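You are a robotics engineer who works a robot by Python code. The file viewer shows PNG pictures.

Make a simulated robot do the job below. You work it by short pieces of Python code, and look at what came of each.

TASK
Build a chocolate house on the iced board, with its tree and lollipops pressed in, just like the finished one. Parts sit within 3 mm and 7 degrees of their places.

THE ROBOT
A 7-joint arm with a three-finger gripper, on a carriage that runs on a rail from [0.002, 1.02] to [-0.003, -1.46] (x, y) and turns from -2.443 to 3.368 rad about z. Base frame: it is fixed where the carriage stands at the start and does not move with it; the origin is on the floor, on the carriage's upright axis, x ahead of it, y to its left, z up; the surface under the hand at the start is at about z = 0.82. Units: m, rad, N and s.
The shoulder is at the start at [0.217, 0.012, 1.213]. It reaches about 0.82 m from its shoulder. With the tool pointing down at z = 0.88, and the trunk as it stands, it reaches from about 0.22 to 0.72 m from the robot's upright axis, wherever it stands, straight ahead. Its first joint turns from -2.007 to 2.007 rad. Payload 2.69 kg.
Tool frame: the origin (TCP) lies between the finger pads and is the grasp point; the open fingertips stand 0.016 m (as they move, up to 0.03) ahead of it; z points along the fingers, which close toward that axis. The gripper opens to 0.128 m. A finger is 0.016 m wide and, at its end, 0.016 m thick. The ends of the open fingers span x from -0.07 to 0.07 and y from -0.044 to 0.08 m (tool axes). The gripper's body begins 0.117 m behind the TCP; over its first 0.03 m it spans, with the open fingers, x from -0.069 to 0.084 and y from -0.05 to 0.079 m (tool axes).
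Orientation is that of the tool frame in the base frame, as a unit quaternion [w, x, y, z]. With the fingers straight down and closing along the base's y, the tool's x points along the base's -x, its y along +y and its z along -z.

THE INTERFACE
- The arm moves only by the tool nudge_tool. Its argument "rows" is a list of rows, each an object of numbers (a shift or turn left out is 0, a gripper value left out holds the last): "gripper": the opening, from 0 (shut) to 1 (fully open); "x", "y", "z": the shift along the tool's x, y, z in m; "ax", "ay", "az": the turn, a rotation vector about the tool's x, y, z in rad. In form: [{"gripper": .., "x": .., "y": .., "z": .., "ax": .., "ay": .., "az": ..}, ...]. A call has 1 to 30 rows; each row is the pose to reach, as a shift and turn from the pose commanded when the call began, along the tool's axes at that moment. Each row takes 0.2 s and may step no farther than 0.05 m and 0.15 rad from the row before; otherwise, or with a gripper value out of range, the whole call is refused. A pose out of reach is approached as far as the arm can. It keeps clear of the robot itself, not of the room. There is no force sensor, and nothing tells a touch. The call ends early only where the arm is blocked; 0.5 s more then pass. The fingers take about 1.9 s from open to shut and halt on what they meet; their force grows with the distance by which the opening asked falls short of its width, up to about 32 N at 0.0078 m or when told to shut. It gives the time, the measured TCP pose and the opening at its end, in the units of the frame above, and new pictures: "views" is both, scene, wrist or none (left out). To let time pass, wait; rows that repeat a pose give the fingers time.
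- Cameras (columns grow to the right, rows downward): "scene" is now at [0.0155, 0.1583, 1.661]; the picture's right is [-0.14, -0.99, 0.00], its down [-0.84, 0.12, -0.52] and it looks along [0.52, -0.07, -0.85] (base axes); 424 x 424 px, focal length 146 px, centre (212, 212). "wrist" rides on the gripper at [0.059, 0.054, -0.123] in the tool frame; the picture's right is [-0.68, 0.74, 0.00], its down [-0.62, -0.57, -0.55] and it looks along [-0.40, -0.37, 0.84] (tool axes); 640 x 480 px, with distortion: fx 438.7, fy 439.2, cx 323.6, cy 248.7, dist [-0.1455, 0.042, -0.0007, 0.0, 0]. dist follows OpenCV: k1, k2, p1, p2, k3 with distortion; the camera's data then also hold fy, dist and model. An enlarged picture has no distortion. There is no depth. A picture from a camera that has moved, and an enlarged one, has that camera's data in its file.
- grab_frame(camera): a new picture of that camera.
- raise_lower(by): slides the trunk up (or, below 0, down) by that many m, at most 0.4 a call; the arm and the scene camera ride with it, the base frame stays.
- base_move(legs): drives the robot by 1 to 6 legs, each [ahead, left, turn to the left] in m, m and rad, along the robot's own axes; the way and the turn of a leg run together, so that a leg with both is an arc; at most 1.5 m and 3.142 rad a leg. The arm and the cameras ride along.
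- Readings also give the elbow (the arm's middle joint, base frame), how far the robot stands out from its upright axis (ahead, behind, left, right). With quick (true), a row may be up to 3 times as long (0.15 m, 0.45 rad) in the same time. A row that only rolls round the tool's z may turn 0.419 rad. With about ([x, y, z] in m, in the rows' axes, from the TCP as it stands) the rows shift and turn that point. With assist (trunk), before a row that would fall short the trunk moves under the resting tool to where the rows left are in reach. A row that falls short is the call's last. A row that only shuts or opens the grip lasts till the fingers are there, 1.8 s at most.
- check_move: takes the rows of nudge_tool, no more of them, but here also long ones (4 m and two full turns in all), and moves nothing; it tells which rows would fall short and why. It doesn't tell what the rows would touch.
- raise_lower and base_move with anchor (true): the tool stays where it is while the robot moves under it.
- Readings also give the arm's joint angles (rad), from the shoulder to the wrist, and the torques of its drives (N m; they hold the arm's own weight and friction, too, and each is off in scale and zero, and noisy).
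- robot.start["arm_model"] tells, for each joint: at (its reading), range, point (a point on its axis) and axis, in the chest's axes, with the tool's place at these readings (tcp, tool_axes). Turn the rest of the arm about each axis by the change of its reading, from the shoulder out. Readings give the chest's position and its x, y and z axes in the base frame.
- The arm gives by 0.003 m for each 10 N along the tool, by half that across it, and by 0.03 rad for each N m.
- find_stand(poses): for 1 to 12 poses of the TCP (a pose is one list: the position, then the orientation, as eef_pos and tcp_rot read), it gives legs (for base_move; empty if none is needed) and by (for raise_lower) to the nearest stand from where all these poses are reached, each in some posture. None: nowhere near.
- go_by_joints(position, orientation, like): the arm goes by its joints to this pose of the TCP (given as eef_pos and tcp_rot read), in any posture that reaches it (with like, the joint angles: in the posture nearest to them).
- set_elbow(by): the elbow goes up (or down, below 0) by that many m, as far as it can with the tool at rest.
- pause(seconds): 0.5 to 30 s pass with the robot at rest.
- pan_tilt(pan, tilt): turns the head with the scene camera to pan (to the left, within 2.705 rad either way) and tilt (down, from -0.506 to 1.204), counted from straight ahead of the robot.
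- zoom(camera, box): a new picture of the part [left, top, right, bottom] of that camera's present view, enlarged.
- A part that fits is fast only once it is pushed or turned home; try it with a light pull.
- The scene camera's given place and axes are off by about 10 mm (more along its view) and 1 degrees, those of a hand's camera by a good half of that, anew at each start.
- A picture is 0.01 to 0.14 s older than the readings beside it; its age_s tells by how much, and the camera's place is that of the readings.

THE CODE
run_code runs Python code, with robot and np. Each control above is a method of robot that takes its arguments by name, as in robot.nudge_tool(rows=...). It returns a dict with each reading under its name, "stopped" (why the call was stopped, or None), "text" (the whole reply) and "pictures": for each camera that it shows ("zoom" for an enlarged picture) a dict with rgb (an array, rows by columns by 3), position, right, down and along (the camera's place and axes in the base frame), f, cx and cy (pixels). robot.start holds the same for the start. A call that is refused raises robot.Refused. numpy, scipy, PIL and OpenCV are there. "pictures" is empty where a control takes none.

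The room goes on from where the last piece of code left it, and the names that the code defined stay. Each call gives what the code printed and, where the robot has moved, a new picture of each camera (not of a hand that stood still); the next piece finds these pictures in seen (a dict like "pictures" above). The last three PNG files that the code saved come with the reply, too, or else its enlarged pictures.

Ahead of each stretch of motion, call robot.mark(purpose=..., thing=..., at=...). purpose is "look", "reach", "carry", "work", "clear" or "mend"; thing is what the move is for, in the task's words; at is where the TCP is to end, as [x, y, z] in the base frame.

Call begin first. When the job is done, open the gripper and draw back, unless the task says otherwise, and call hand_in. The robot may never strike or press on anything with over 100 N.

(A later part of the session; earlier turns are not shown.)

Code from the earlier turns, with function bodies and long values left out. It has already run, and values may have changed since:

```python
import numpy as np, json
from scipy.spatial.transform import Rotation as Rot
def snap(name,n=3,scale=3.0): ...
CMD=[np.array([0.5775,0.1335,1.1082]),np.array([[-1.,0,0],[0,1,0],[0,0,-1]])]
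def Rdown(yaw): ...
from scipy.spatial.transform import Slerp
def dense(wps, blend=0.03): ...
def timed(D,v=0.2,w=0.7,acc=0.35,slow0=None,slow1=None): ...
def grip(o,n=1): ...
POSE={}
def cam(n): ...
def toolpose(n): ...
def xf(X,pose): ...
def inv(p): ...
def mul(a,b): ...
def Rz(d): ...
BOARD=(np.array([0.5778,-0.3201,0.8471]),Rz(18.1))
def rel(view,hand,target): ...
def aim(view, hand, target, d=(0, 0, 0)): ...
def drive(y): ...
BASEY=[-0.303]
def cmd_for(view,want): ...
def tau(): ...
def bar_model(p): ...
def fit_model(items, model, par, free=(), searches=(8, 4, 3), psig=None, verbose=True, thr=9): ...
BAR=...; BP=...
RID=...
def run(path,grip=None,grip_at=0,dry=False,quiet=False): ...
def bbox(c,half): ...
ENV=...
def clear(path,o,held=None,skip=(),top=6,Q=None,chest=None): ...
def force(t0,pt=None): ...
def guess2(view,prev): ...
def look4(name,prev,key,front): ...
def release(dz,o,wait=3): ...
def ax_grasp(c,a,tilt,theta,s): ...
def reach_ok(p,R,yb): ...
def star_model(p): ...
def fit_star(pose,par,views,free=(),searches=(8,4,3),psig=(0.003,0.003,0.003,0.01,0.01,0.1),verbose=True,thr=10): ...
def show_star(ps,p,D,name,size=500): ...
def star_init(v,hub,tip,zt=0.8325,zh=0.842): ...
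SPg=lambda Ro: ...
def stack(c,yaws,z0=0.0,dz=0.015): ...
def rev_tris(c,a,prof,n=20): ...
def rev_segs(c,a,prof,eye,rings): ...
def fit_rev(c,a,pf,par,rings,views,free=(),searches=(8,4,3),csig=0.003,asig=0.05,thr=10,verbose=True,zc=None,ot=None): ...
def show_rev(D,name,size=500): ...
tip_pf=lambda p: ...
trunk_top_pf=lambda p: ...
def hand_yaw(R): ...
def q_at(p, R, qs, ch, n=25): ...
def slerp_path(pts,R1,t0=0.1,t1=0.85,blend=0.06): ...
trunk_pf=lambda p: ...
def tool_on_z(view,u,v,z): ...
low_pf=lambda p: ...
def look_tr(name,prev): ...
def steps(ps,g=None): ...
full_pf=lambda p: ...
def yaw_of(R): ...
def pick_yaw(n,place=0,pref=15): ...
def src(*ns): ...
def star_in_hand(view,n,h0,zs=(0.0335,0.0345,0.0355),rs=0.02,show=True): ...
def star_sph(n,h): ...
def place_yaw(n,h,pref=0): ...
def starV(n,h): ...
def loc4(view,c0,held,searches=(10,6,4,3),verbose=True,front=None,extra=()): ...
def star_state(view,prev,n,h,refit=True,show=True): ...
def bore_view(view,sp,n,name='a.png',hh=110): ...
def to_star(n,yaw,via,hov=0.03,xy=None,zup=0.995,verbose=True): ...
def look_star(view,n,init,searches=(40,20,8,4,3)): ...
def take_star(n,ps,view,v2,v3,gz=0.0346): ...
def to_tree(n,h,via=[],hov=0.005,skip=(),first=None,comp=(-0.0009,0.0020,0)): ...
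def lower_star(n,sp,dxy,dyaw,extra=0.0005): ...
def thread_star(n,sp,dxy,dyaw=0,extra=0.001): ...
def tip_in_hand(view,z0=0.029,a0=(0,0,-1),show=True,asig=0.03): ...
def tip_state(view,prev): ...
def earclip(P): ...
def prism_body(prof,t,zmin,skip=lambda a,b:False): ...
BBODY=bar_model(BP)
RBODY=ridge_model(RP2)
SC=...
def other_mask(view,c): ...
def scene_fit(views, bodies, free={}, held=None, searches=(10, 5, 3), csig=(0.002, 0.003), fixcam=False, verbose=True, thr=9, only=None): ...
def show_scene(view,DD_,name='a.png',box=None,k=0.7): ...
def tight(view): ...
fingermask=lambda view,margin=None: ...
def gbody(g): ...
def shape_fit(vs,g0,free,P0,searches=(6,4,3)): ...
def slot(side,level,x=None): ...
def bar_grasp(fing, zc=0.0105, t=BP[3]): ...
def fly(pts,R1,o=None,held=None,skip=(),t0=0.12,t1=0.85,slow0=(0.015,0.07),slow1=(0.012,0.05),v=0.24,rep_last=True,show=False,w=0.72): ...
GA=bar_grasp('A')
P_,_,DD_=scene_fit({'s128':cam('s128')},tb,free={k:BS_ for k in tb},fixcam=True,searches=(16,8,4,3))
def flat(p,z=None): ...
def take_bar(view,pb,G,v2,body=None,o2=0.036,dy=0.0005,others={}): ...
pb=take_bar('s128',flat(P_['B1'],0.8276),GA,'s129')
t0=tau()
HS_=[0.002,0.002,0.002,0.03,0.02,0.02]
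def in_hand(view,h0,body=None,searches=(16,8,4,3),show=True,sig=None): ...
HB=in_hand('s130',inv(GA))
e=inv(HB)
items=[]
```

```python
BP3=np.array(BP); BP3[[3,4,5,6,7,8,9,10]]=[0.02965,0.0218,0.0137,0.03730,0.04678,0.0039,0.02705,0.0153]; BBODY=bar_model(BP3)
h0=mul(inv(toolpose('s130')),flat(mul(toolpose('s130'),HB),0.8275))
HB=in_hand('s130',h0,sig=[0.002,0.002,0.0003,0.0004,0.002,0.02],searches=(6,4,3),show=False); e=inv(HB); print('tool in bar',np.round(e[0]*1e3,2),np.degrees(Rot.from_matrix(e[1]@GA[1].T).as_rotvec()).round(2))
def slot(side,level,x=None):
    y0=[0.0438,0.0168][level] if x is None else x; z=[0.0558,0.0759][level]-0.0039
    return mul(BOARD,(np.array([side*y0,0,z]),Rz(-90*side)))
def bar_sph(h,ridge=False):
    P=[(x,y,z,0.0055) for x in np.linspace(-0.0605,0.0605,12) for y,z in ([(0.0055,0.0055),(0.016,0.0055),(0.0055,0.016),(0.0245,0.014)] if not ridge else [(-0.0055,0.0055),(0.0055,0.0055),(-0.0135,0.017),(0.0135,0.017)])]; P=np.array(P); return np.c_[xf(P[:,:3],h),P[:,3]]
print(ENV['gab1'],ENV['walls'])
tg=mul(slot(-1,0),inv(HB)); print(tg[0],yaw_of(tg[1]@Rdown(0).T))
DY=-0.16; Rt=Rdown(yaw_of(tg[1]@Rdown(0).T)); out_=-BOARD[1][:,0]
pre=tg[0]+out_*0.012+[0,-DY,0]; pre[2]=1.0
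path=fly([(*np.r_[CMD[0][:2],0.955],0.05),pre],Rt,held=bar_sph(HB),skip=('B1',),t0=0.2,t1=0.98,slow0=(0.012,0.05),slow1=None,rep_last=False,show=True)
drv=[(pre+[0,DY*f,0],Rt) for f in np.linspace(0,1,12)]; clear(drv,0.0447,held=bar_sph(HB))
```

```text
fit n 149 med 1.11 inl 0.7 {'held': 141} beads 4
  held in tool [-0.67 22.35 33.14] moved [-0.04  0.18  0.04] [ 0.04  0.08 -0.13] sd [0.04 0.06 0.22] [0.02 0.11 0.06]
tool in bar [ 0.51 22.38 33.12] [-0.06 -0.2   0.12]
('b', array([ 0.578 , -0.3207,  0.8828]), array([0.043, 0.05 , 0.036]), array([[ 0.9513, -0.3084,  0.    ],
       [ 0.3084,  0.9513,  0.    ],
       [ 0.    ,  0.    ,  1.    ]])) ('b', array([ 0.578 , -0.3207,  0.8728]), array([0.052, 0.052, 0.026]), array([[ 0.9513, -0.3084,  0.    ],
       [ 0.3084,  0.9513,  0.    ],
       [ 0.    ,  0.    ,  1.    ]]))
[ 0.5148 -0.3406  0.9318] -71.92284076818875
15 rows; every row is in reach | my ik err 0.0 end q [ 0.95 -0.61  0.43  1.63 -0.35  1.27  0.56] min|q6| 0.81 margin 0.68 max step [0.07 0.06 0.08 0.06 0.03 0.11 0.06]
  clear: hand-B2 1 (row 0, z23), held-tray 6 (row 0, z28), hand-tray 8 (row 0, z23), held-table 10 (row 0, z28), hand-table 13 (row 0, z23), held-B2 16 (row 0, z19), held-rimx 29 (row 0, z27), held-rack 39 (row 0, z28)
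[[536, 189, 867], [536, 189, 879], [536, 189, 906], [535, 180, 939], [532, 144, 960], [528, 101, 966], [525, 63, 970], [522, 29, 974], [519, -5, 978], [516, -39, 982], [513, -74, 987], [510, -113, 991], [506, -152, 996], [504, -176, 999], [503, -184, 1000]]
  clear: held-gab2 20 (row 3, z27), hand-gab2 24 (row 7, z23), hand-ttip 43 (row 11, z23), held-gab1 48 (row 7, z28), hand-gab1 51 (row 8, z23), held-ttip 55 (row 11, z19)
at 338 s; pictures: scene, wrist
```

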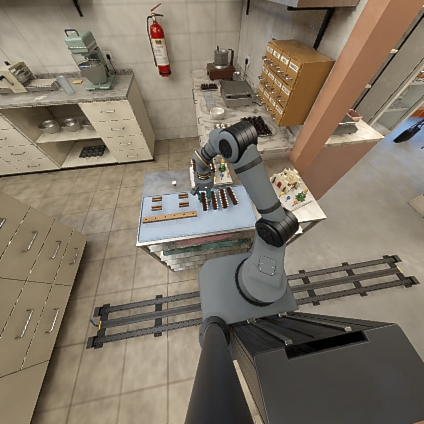

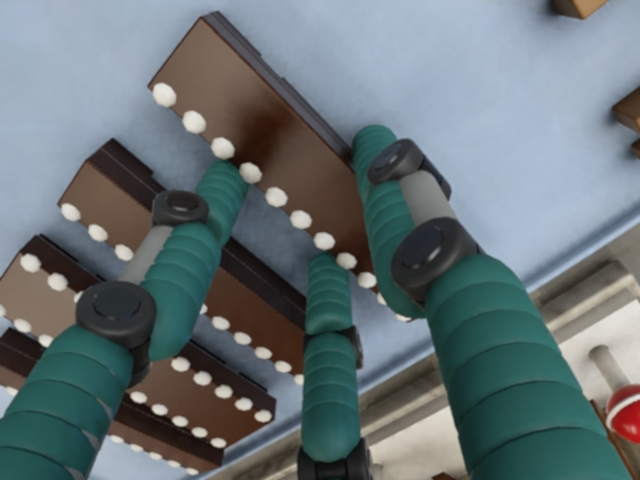

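```python
def bar_env(p,ridge=False):
    return ('b',xf([0,0 if ridge else 0.0148,0.0113],p),np.array([0.066,0.0195 if ridge else 0.0153,0.0113]),p[1])
for k in('B2','B3','B4'): ENV[k]=bar_env(BAR[k])
ENV['R']=bar_env(RID,True); ENV.pop('B1',None)
pre[2]=1.004
path=fly([(*np.r_[CMD[0][:2],0.955],0.05),pre],Rt,held=bar_sph(HB),t0=0.2,t1=0.98,slow0=(0.012,0.05),slow1=None,rep_last=False)
robot.mark(purpose='carry',thing='first lower roof bar',at=[float(x) for x in tg[0]])
run(path); drive(BASEY[0]+DY)
snap('s131')
P_,HB1,DD_=scene_fit({'s131':cam('s131')},SC,held=[BBODY,HB,[0.001,0.001,0.0005,0.01,0.01,0.01]],searches=(22,12,6,3),csig=(0.003,0.003)); show_scene('s131',DD_,k=0.7)
```

```text
15 rows; every row is in reach | my ik err 0.0 end q [ 0.95 -0.61  0.42  1.62 -0.36  1.29  0.56] min|q6| 0.81 margin 0.68 max step [0.07 0.06 0.08 0.06 0.03 0.11 0.06]
  clear: held-tray 6 (row 0, z28), hand-tray 8 (row 0, z23), held-table 10 (row 0, z28), hand-table 13 (row 0, z23), hand-B2 14 (row 0, z23), held-B2 29 (row 0, z19), held-rimx 29 (row 0, z27), held-rack 39 (row 0, z28)
run t 342.0 eef [ 0.5047 -0.1855  1.0043] eef-cmd mm [ 1.3 -1.2  0.3] rot deg [0.16 0.03 0.06] open 0.0447 stopped None
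   q [0.942, -0.59, 0.429, 1.621, -0.356, 1.286, 0.546] tau [-0.02, 0.22, -11.47, -6.02, -0.03, 0.07, -0.05] base [0.0025, 0.0691, 0.003] chest [0.0008, 0.0672, 1.1142]
drive t 343.8 eef [ 0.5052 -0.3455  1.0038] eef-cmd mm [ 1.3 -1.2 -0.2] rot deg [0.07 0.09 0.15] open 0.0447 stopped None
   q [0.939, -0.588, 0.431, 1.618, -0.36, 1.29, 0.546] tau [0.76, 0.45, -11.38, -5.84, 0.1, 0.05, -0.05] base [0.0011, -0.0909, 0.006] chest [-0.0011, -0.0932, 1.1136]
fit n 559 med 0.31 inl 0.9 {'outline': 98, 'W1': 68, 'W2': 10, 'G1': 54, 'G2': 181, 'held': 146} beads 1
  s131 -cmd [ 2.04 -1.63  0.2 ] -readings [ 0.7  -1.91 -0.36] deg [-0.1   0.3   0.09] sd [0.05 0.07 0.05]
  held in tool [-0.66 22.3  32.98] moved [0.02 0.05 0.16] [ 0.65 -0.01  0.12] sd [0.04 0.05 0.18] [0.05 0.18 0.05]
at 344 s; pictures: scene, wrist, a.png
```

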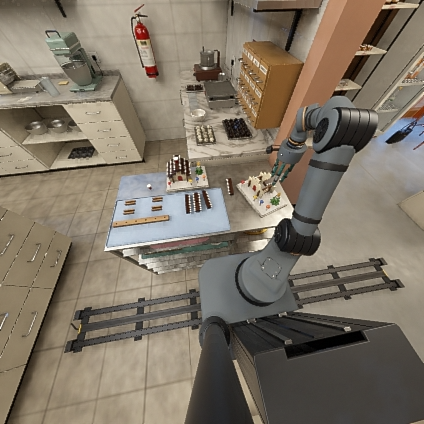

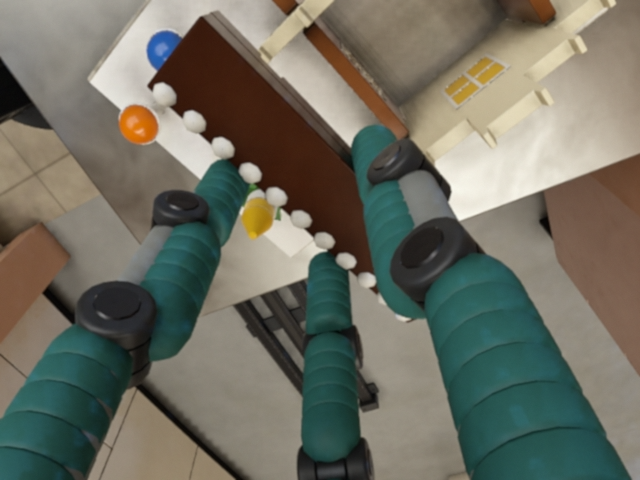

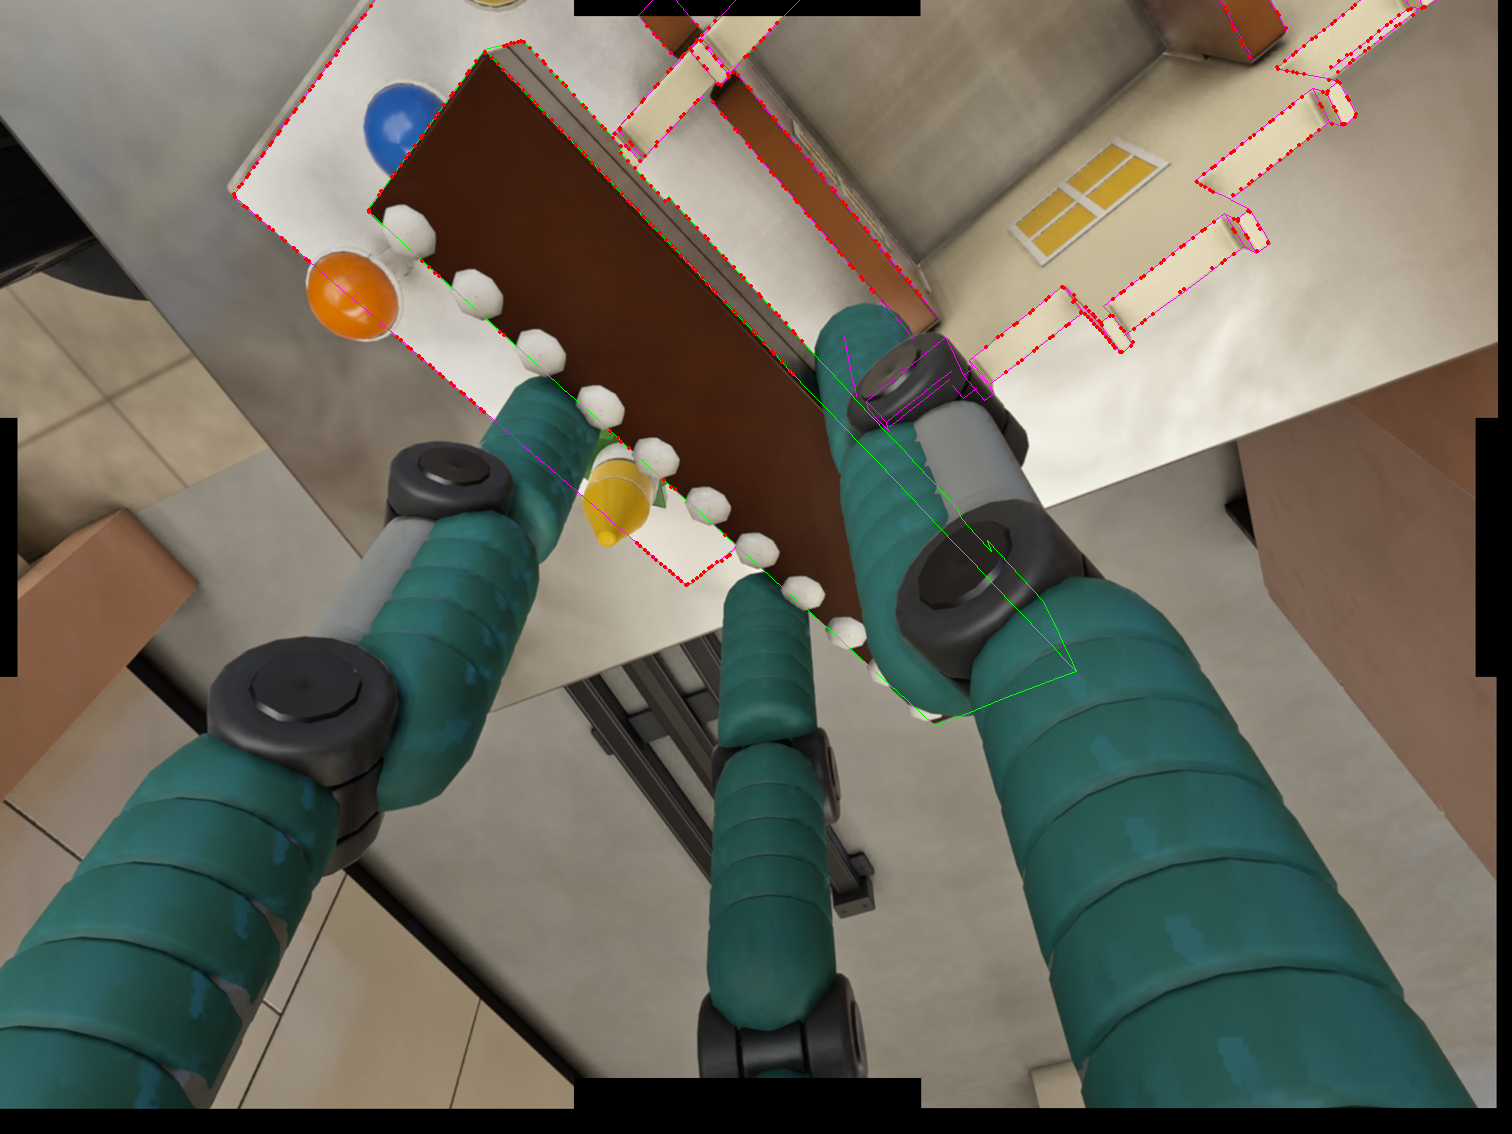

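```python
def off(tg,d): return (tg[0]+tg[1]@np.array(d,float),tg[1])
SL=slot(-1,0)
rel('s131',HB,SL)
c=aim('s131',HB,off(SL,(0,0.0012,0.011))); c2=aim('s131',HB,off(SL,(0,0.003,0.036)))
path=timed(dense([(CMD[0],CMD[1]),c2,c],0.012),v=0.08,slow1=(0.008,0.025)); path+=[path[-1]]
run(path); snap('s132')
def bar_state(view,prev,h,SL,free=True,body=None,searches=(10,5,3),k=0.7):
    fr={'G1':[0.0003,0.0005,0.0001,0.004,0.002,0.004],'G2':[0.0003,0.0005,0.0001,0.004,0.002,0.004]} if free else {}
    P_,h1,DD_=scene_fit({view:guess2(view,prev)},SC,free=fr,held=[body or BBODY,h,[0.0006,0.0006,0.0003,0.002,0.004,0.01]],searches=searches); show_scene(view,DD_,k=k)
    p=rel(view,h1,SL); pw=mul(toolpose(view),h1)
    for g in('G1','G2'):
        s=mul(inv(P_[g]),SL)[0]; pts=[xf([s[0]+np.sign(s[0])*dx,0,s[2]+0.0039],P_[g]) for dx in((0,0.021) if body is None else (-0.011,0.011))]
        print(' ',g,'step centre line in the bar',np.round(xf(np.array(pts),inv(pw))*1e3,2).tolist())
    return h1,P_,p
HB1,P_,p=bar_state('s132','s131',HB,SL)
```

```text
part vs target mm [-2.42 10.3  72.27] deg xyz [0.38 0.2  0.09]
run t 345.8 eef [ 0.5138 -0.3392  0.9422] eef-cmd mm [ 2.1  0.2 -0.4] rot deg [0.23 0.05 0.25] open 0.0447 stopped None
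   q [0.948, -0.613, 0.536, 1.721, -0.264, 1.033, 0.641] tau [-0.05, -0.07, -12.2, -4.93, -0.02, -0.09, 0.01] base [0.0011, -0.0914, 0.006] chest [-0.0011, -0.0933, 1.1136]
fit n 568 med 0.26 inl 0.88 {'outline': 84, 'W1': 32, 'W2': 34, 'G1': 78, 'G2': 201, 'held': 137} beads 1
  s132 -cmd [ 1.48 -0.74 -0.01] -readings [ 0.08 -1.09 -0.15] deg [-0.03  0.1   0.16] sd [0.04 0.11 0.05]
  G1 board [-0.21 42.69 -9.39] [-0.16  0.08 -0.11] moved [-0.08  0.14 -0.  ] [-0.14 -0.07 -0.05] sd [0.12 0.22 0.09]
  G2 board [ -0.35 -42.37  -9.42] [179.92  -0.15  -0.02] moved [ 0.23 -0.2  -0.  ] [-0.06 -0.04 -0.09] sd [0.07 0.15 0.08]
  held in tool [-0.67 22.44 32.77] moved [ 0.   -0.09  0.36] [ 0.37 -0.01  0.13] sd [0.04 0.05 0.17] [0.05 0.17 0.05]
part vs target mm [ 1.06  1.25 11.24] deg xyz [ 0.17 -0.02  0.2 ]
  G1 step centre line in the bar [[41.88, -1.55, -7.43], [42.01, 19.45, -7.47]]
  G2 step centre line in the bar [[-43.4, -1.08, -7.34], [-43.3, 19.92, -7.34]]
at 346 s; pictures: scene, wrist, a.png
```

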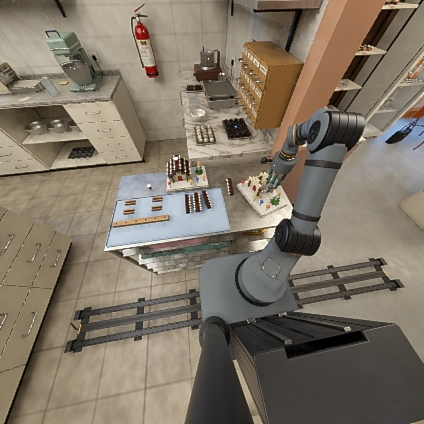

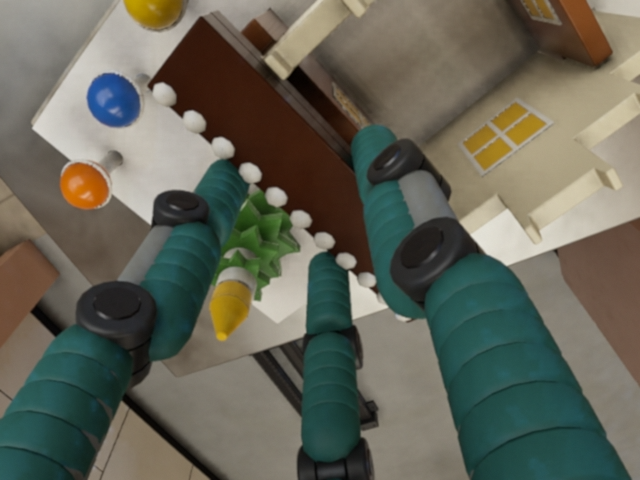

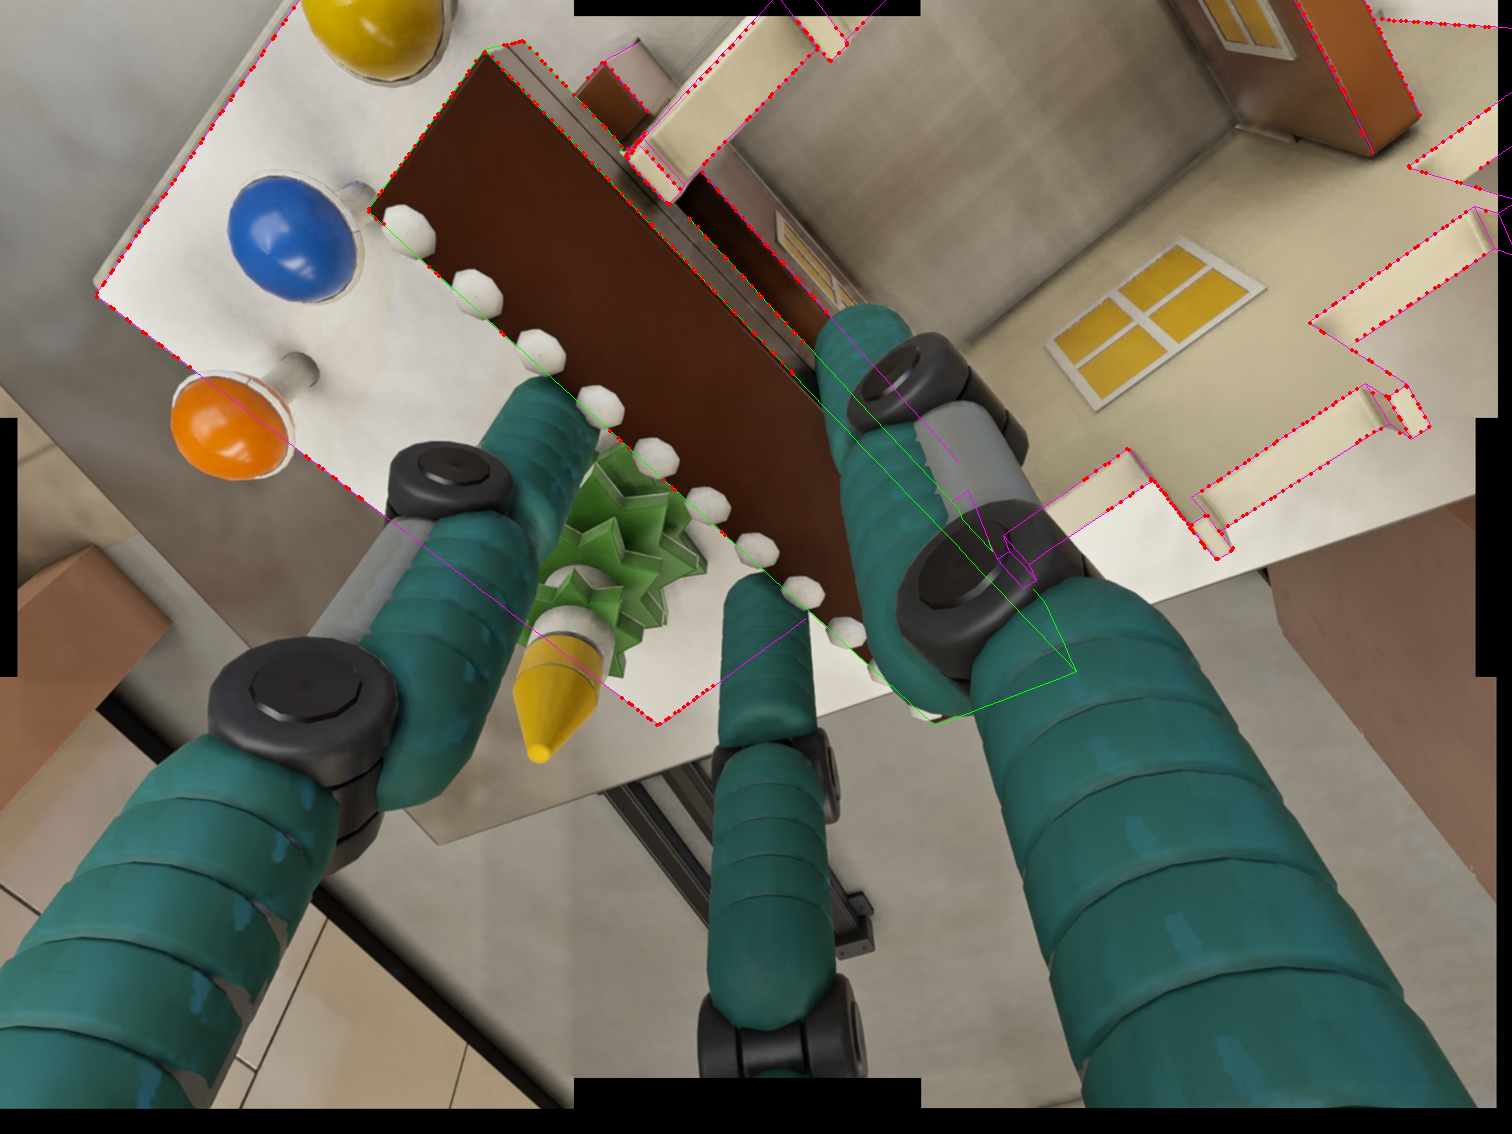

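```python
def Ry(d): return Rot.from_euler('y',d,degrees=True).as_matrix()
def tl(SL,d,pitch=0): p=off(SL,d); return (p[0],p[1]@Ry(pitch))
HBm=(0.5*(HB[0]+HB1[0]),HB[1])
c=aim('s132',HBm,tl(SL,(0.0009,0,0.0034),2.2)); c1=aim('s132',HBm,tl(SL,(0.0009,0,0.0075),1.8)); T0=tau()
path=timed(dense([(CMD[0],CMD[1]),c1,c],0.002),v=0.012,w=0.08); path+=[path[-1]]; print(len(path))
run(path); print(force(T0)); snap('s133')
HB1,P_,p=bar_state('s133','s132',HBm,SL)
```

```text
5
run t 346.9 eef [ 0.5142 -0.3385  0.9349] eef-cmd mm [ 1.5 -0.7 -0.1] rot deg [0.18 0.03 0.22] open 0.0447 stopped None
   q [0.939, -0.63, 0.534, 1.761, -0.288, 0.963, 0.716] tau [0.35, 0.38, -12.15, -5.11, 0.08, -0.16, -0.05] base [0.0011, -0.0914, 0.006] chest [-0.0011, -0.0934, 1.1136]
[-0.1  0.6  0.2]
fit n 554 med 0.26 inl 0.87 {'outline': 85, 'W1': 31, 'W2': 28, 'G1': 111, 'G2': 174, 'held': 123} beads 1
  s133 -cmd [ 1.84 -1.    0.31] -readings [ 0.59 -0.76  0.68] deg [0.01 0.13 0.2 ] sd [0.04 0.1  0.05]
  G1 board [-0.28 42.55 -9.43] [ 0.27  0.12 -0.18] moved [-0.14 -0.   -0.05] [-0.22 -0.03  0.39] sd [0.12 0.22 0.09]
  G2 board [ -0.31 -42.4   -9.42] [179.9   -0.12  -0.05] moved [ 0.18 -0.17 -0.01] [-0.09 -0.02 -0.11] sd [0.07 0.16 0.09]
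  held in tool [-0.68 22.44 32.74] moved [-0.01 -0.05  0.21] [0.37 0.01 0.13] sd [0.04 0.05 0.17] [0.06 0.17 0.05]
part vs target mm [ 0.59 -0.31  3.93] deg xyz [0.38 2.16 0.17]
  G1 step centre line in the bar [[41.94, 0.39, 1.42], [41.9, 21.38, 1.32]]
  G2 step centre line in the bar [[-42.94, 0.5, -1.69], [-42.84, 21.5, -1.78]]
at 347 s; pictures: scene, wrist, a.png
```

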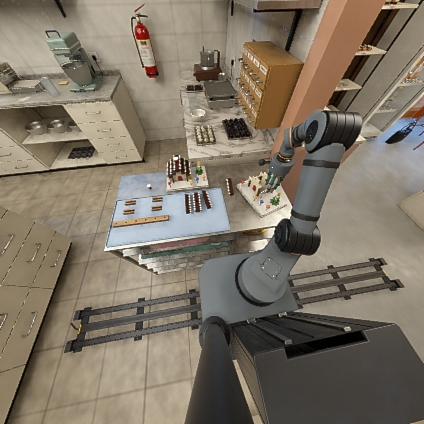

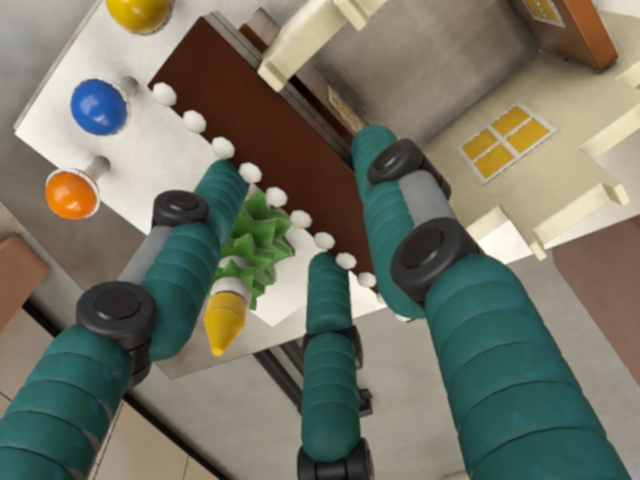

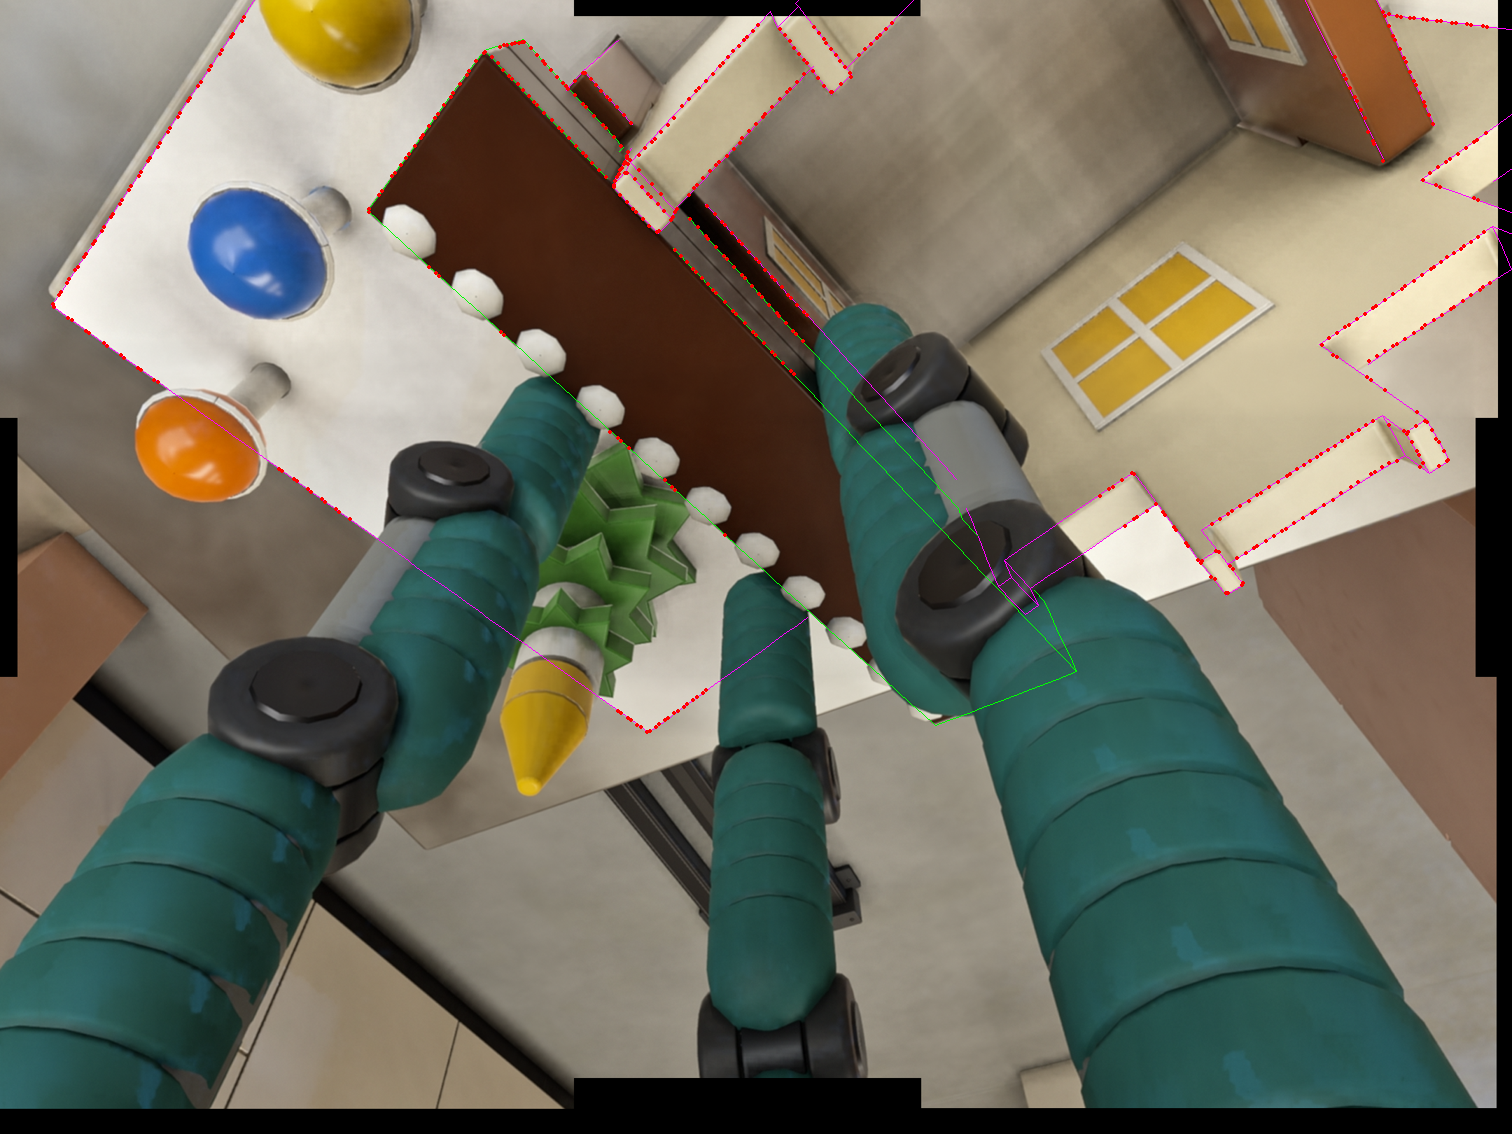

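```python
c1=aim('s133',HB1,tl(SL,(-0.0003,0,0.0030),1.6)); c=aim('s133',HB1,tl(SL,(-0.0001,0,0.0000),0)); c=(c[0],Rot.from_rotvec(SL[1]@[np.radians(0.37),0,0]).as_matrix()@c[1])
mid=((c1[0]+c[0])/2,Slerp([0,1],Rot.from_matrix([c1[1],c[1]]))(0.5).as_matrix())
run([c1,mid,c,c]); print(force(T0)); snap('s134')
HB2,P_,p=bar_state('s134','s133',HBm,SL)
```

```text
run t 347.9 eef [ 0.5146 -0.3404  0.9325] eef-cmd mm [ 1.9 -0.6  1.6] rot deg [-0.11  0.05  0.08] open 0.0447 stopped None
   q [0.941, -0.611, 0.562, 1.724, -0.262, 1.002, 0.663] tau [0.09, 0.24, -11.38, -4.27, 0.1, -0.12, -0.01] base [0.0011, -0.0914, 0.006] chest [-0.0014, -0.0932, 1.1136]
[0.3 0.2 2.2]
fit n 534 med 0.27 inl 0.89 {'outline': 83, 'W1': 33, 'W2': 22, 'G1': 100, 'G2': 166, 'held': 128} beads 1
  s134 -cmd [ 2.03 -0.42  1.38] -readings [ 0.26 -0.2  -0.72] deg [-0.21  0.16  0.06] sd [0.04 0.15 0.05]
  G1 board [-0.26 42.55 -9.43] [ 0.17  0.11 -0.29] moved [-0.13  0.   -0.04] [-0.32 -0.04  0.28] sd [0.13 0.25 0.1 ]
  G2 board [ -0.44 -42.33  -9.43] [179.88  -0.12  -0.16] moved [ 0.32 -0.23 -0.01] [-0.2  -0.01 -0.13] sd [0.08 0.17 0.08]
  held in tool [-0.68 22.43 32.68] moved [-0.01 -0.04  0.27] [ 0.42 -0.02  0.12] sd [0.04 0.05 0.15] [0.05 0.17 0.05]
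part vs target mm [ 0.21 -0.07  0.94] deg xyz [ 0.53  0.18 -0.16]
  G1 step centre line in the bar [[42.53, 0.33, 2.88], [42.41, 21.33, 2.73]]
  G2 step centre line in the bar [[-42.65, 0.06, 2.71], [-42.66, 21.06, 2.56]]
at 348 s; pictures: scene, wrist, a.png
```

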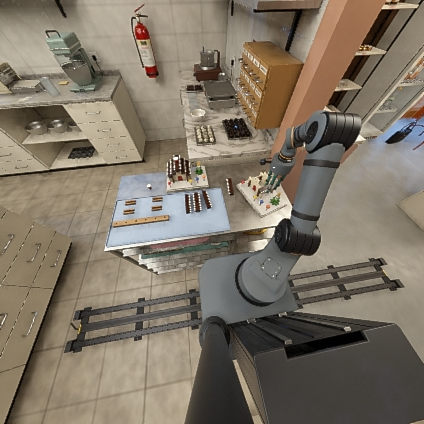

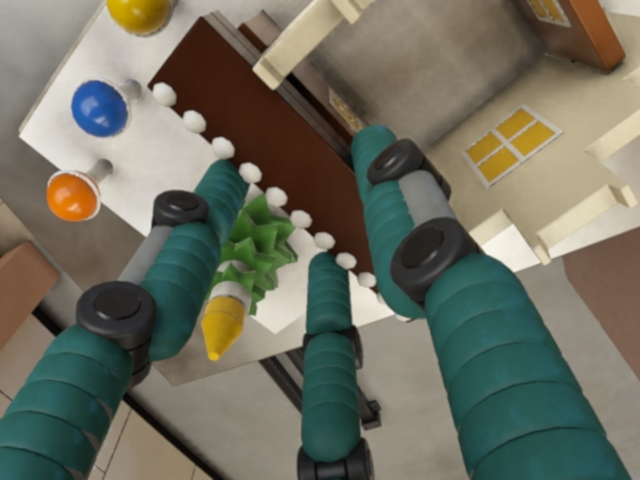

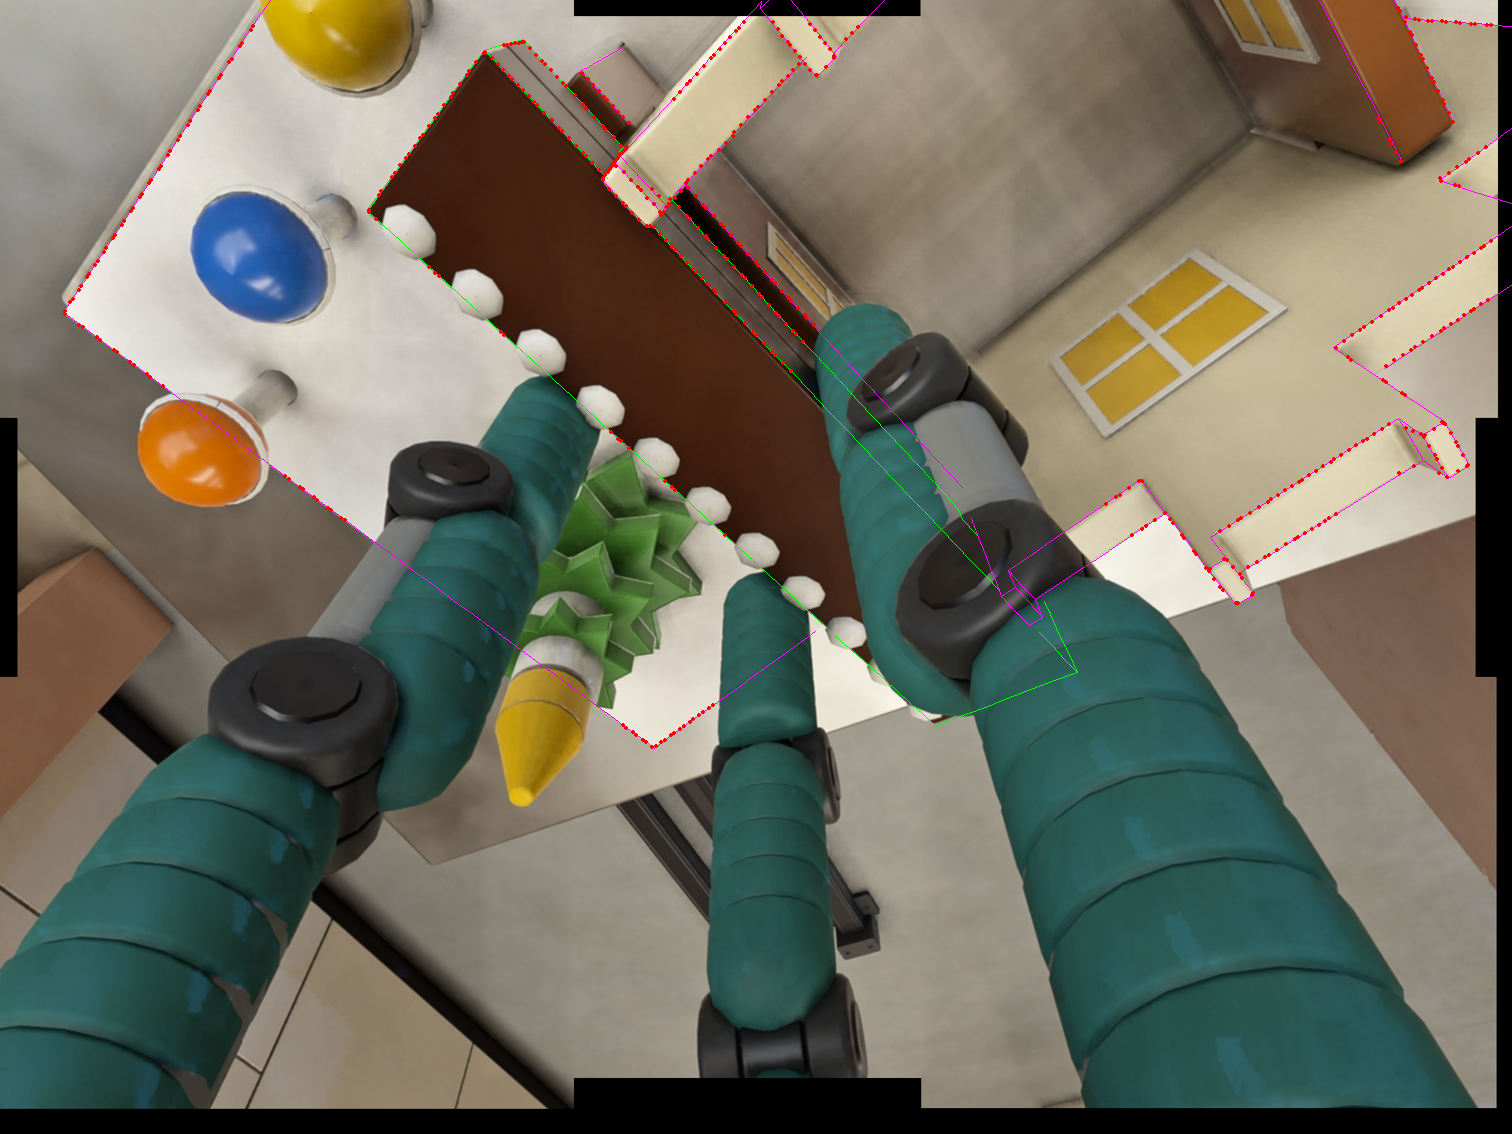

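```python
robot.mark(purpose='clear',thing='first lower roof bar',at=[float(CMD[0][0]),float(CMD[0][1]),1.0])
grip(0.056); snap('s135')
pw=mul(toolpose('s134'),HB2); SC['L1']=[BBODY,pw]
P_,_,DD_=scene_fit({'s135':guess2('s135','s134')},SC,free={'L1':[0.001,0.001,0.001,0.004,0.01,0.01]},searches=(8,4,3)); show_scene('s135',DD_,k=0.6); SC['L1'][1]=P_['L1']
ENV['L1']=bar_env(P_['L1']); print(ENV['gab2'])
GB_=bar_grasp('B'); g4=mul(BAR['B4'],GB_); Rg=Rdown(yaw_of(g4[1]@Rdown(0).T)); ph=np.r_[g4[0][:2],0.890]
path=fly([(*np.r_[CMD[0][:2],1.005],0.035),(*np.r_[ph[:2],0.985],0.06),ph],Rg,o=0.056,show=True,rep_last=False,t0=0.13,t1=0.86,w=0.72)
clear([g4],0.056,top=8)
```

```text
grip t 348.4 eef [ 0.515  -0.3406  0.9303] eef-cmd mm [ 2.3 -0.8 -0.6] rot deg [-0.11  0.05  0.08] open 0.0557 stopped None
   q [0.942, -0.613, 0.562, 1.728, -0.26, 0.993, 0.667] tau [0.23, 0.4, -11.59, -5.2, 0.01, 0.08, -0.1] base [0.0011, -0.0914, 0.006] chest [-0.0011, -0.0933, 1.1135]
fit n 490 med 0.29 inl 0.85 {'outline': 76, 'W1': 37, 'W2': 22, 'G1': 79, 'G2': 125, 'L1': 147} beads 2
  s135 -cmd [ 2.29 -0.56  0.22] -readings [ 0.44 -0.65 -0.14] deg [-0.16  0.29  0.12] sd [0.02 0.02 0.03]
  L1 board [-43.6    0.15  52.43] [89.84 -0.21  0.63] moved [-0.06 -0.13 -0.41] [ 0.1  -0.39  0.  ] sd [0.02 0.04 0.11]
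('b', array([ 0.578 , -0.3207,  0.8968]), array([0.017, 0.05 , 0.052]), array([[ 0.9513, -0.3084,  0.    ],
       [ 0.3084,  0.9513,  0.    ],
       [ 0.    ,  0.    ,  1.    ]]))
22 rows; every row is in reach | my ik err 0.0 end q [ 0.67 -0.8   0.87  1.3  -0.31  1.14 -1.14] min|q6| 1.02 margin 0.77 max step [0.03 0.03 0.05 0.05 0.04 0.12 0.13]
  clear: hand-gab1 -11 (row 0, z23), hand-gab2 -2 (row 0, z-13), hand-L1 3 (row 0, z18), hand-walls 9 (row 0, z23), hand-B4 16 (row 21, z23), hand-red 20 (row 21, z-13), hand-board 20 (row 21, z23), hand-t4 28 (row 0, z23)
[[513, -340, 939], [513, -340, 955], [513, -339, 983], [520, -327, 1000], [530, -310, 1002], [539, -295, 1001], [547, -280, 999], [555, -267, 998], [562, -254, 997], [570, -242, 995], [577, -229, 994], [584, -217, 993], [591, -204, 992], [599, -191, 991], [607, -178, 989], [615, -164, 985], [623, -150, 977], [630, -138, 961], [632, -134, 935], [632, -134, 909], [632, -134, 897], [632, -134, 890]]
  clear: hand-B4 2 (row 0, z12), hand-table 2 (row 0, z23), hand-board 12 (row 0, z23), hand-red 17 (row 0, z-34), hand-rim-y 24 (row 0, z23), hand-tray 26 (row 0, z23), hand-red_s 26 (row 0, z-13), hand-rimx 37 (row 0, z23)
at 348 s; pictures: scene, wrist, a.png
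```

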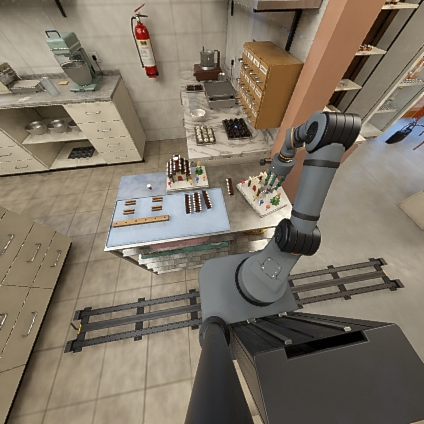

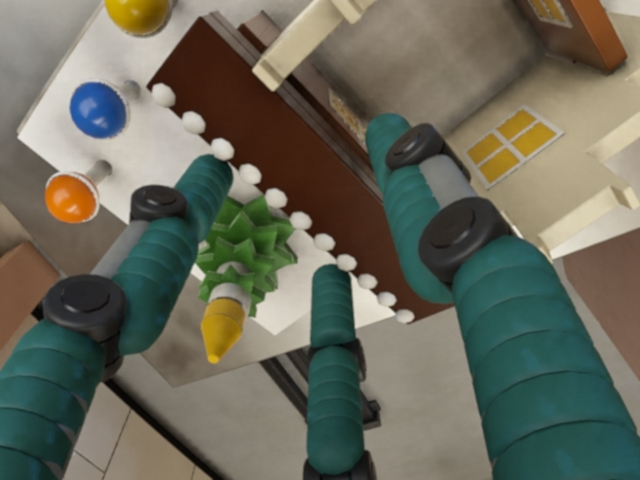

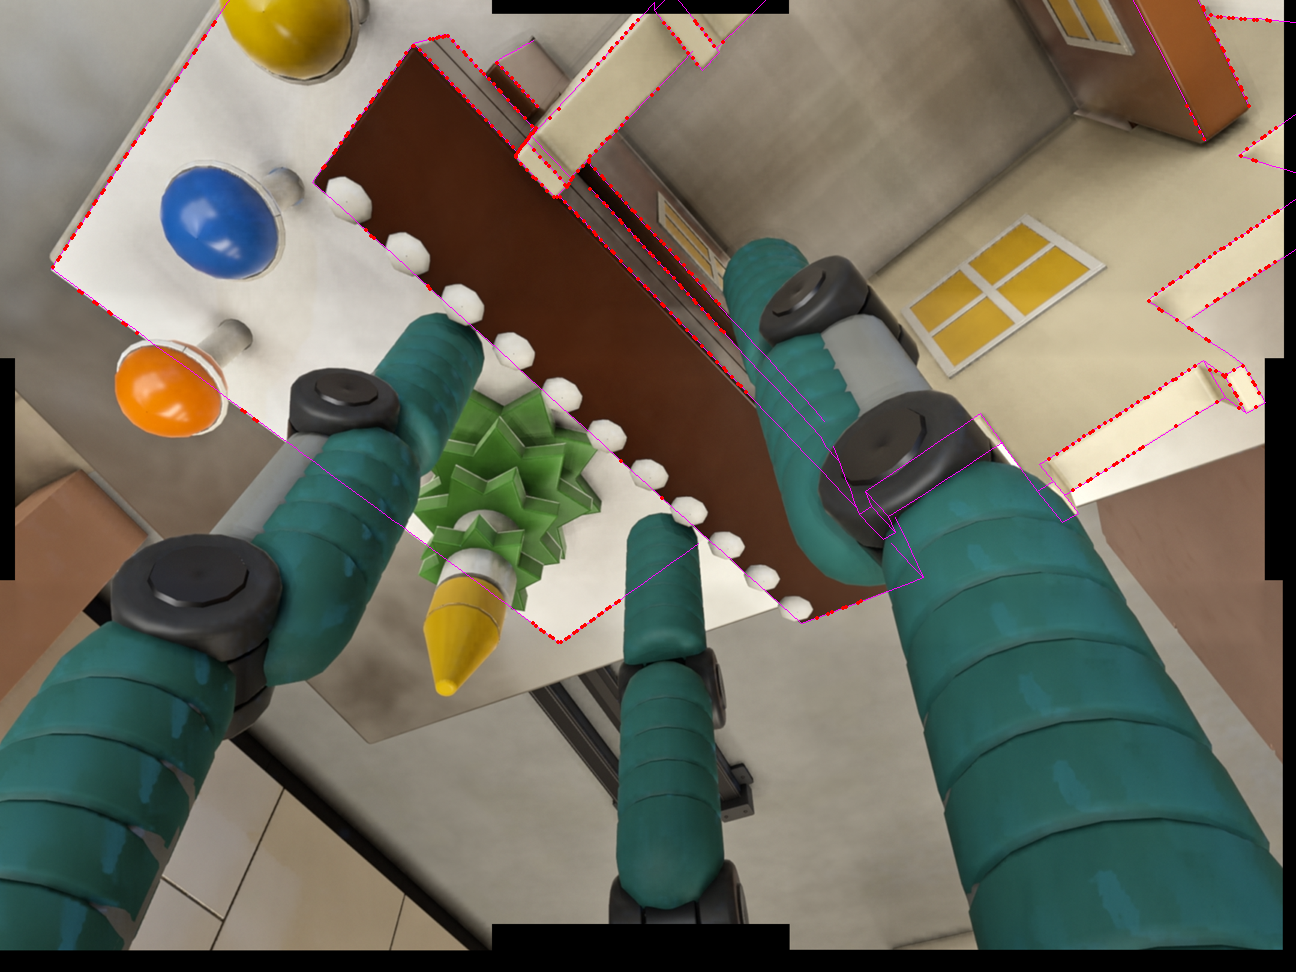

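```python
for k in('gab1','gab2','walls'): ENV.pop(k)
for s in(1,-1):
    ENV[f'w{s}']=bbox((s*0.045,0,0.025),(0.004,0.058,0.0252))
    for j,(hx,hz) in enumerate([(0.0695,0.061),(0.0424,0.081),(0.0153,0.101)]): ENV[f'g{s}_{j}']=bbox((0,s*0.0425,hz/2),(hx,0.004,hz/2))
clear(path,0.056,top=8)
robot.mark(purpose='reach',thing='second lower roof bar',at=[float(x) for x in g4[0]])
run(path); snap('s136')
P_,_,DD_=scene_fit({'s136':cam('s136')},{'B4':[BBODY,BAR['B4']]},free={'B4':[0.004,0.004,0.001,0.0005,0.002,0.05]},fixcam=True,searches=(20,10,4,3)); POSE.pop('s136')
print(np.round(P_['B4'][0]*1e3,2),round(yaw_of(P_['B4'][1]),2)); show_scene('s136',DD_,k=0.7)
```

```text
clear: hand-L1 3 (row 0, z18), hand-g1_0 11 (row 0, z23), hand-g-1_0 13 (row 0, z23), hand-w-1 13 (row 0, z23), hand-B4 16 (row 21, z23), hand-g1_2 19 (row 8, z23), hand-red 20 (row 21, z-13), hand-board 20 (row 21, z23)
run t 353.2 eef [ 0.6324 -0.1326  0.8905] eef-cmd mm [0.5 1.6 0.5] rot deg [0.15 0.21 0.05] open 0.0557 stopped None
   q [0.665, -0.78, 0.859, 1.316, -0.305, 1.138, -1.15] tau [0.98, 0.5, -14.31, -5.22, 0.03, -0.07, -0.07] base [0.0012, -0.0914, 0.006] chest [0.0001, -0.0927, 1.1129]
fit n 132 med 0.29 inl 0.93 {'B4': 116} beads 8
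  B4 board [100.42 140.45 -23.09] [-23.17   0.21  -0.17] moved [0.23 0.52 0.62] [ 0.01  0.19 -0.02] sd [0.05 0.02 0.12]
[ 630.17 -156.13  823.68] -5.2
at 353 s; pictures: scene, wrist, a.png
```

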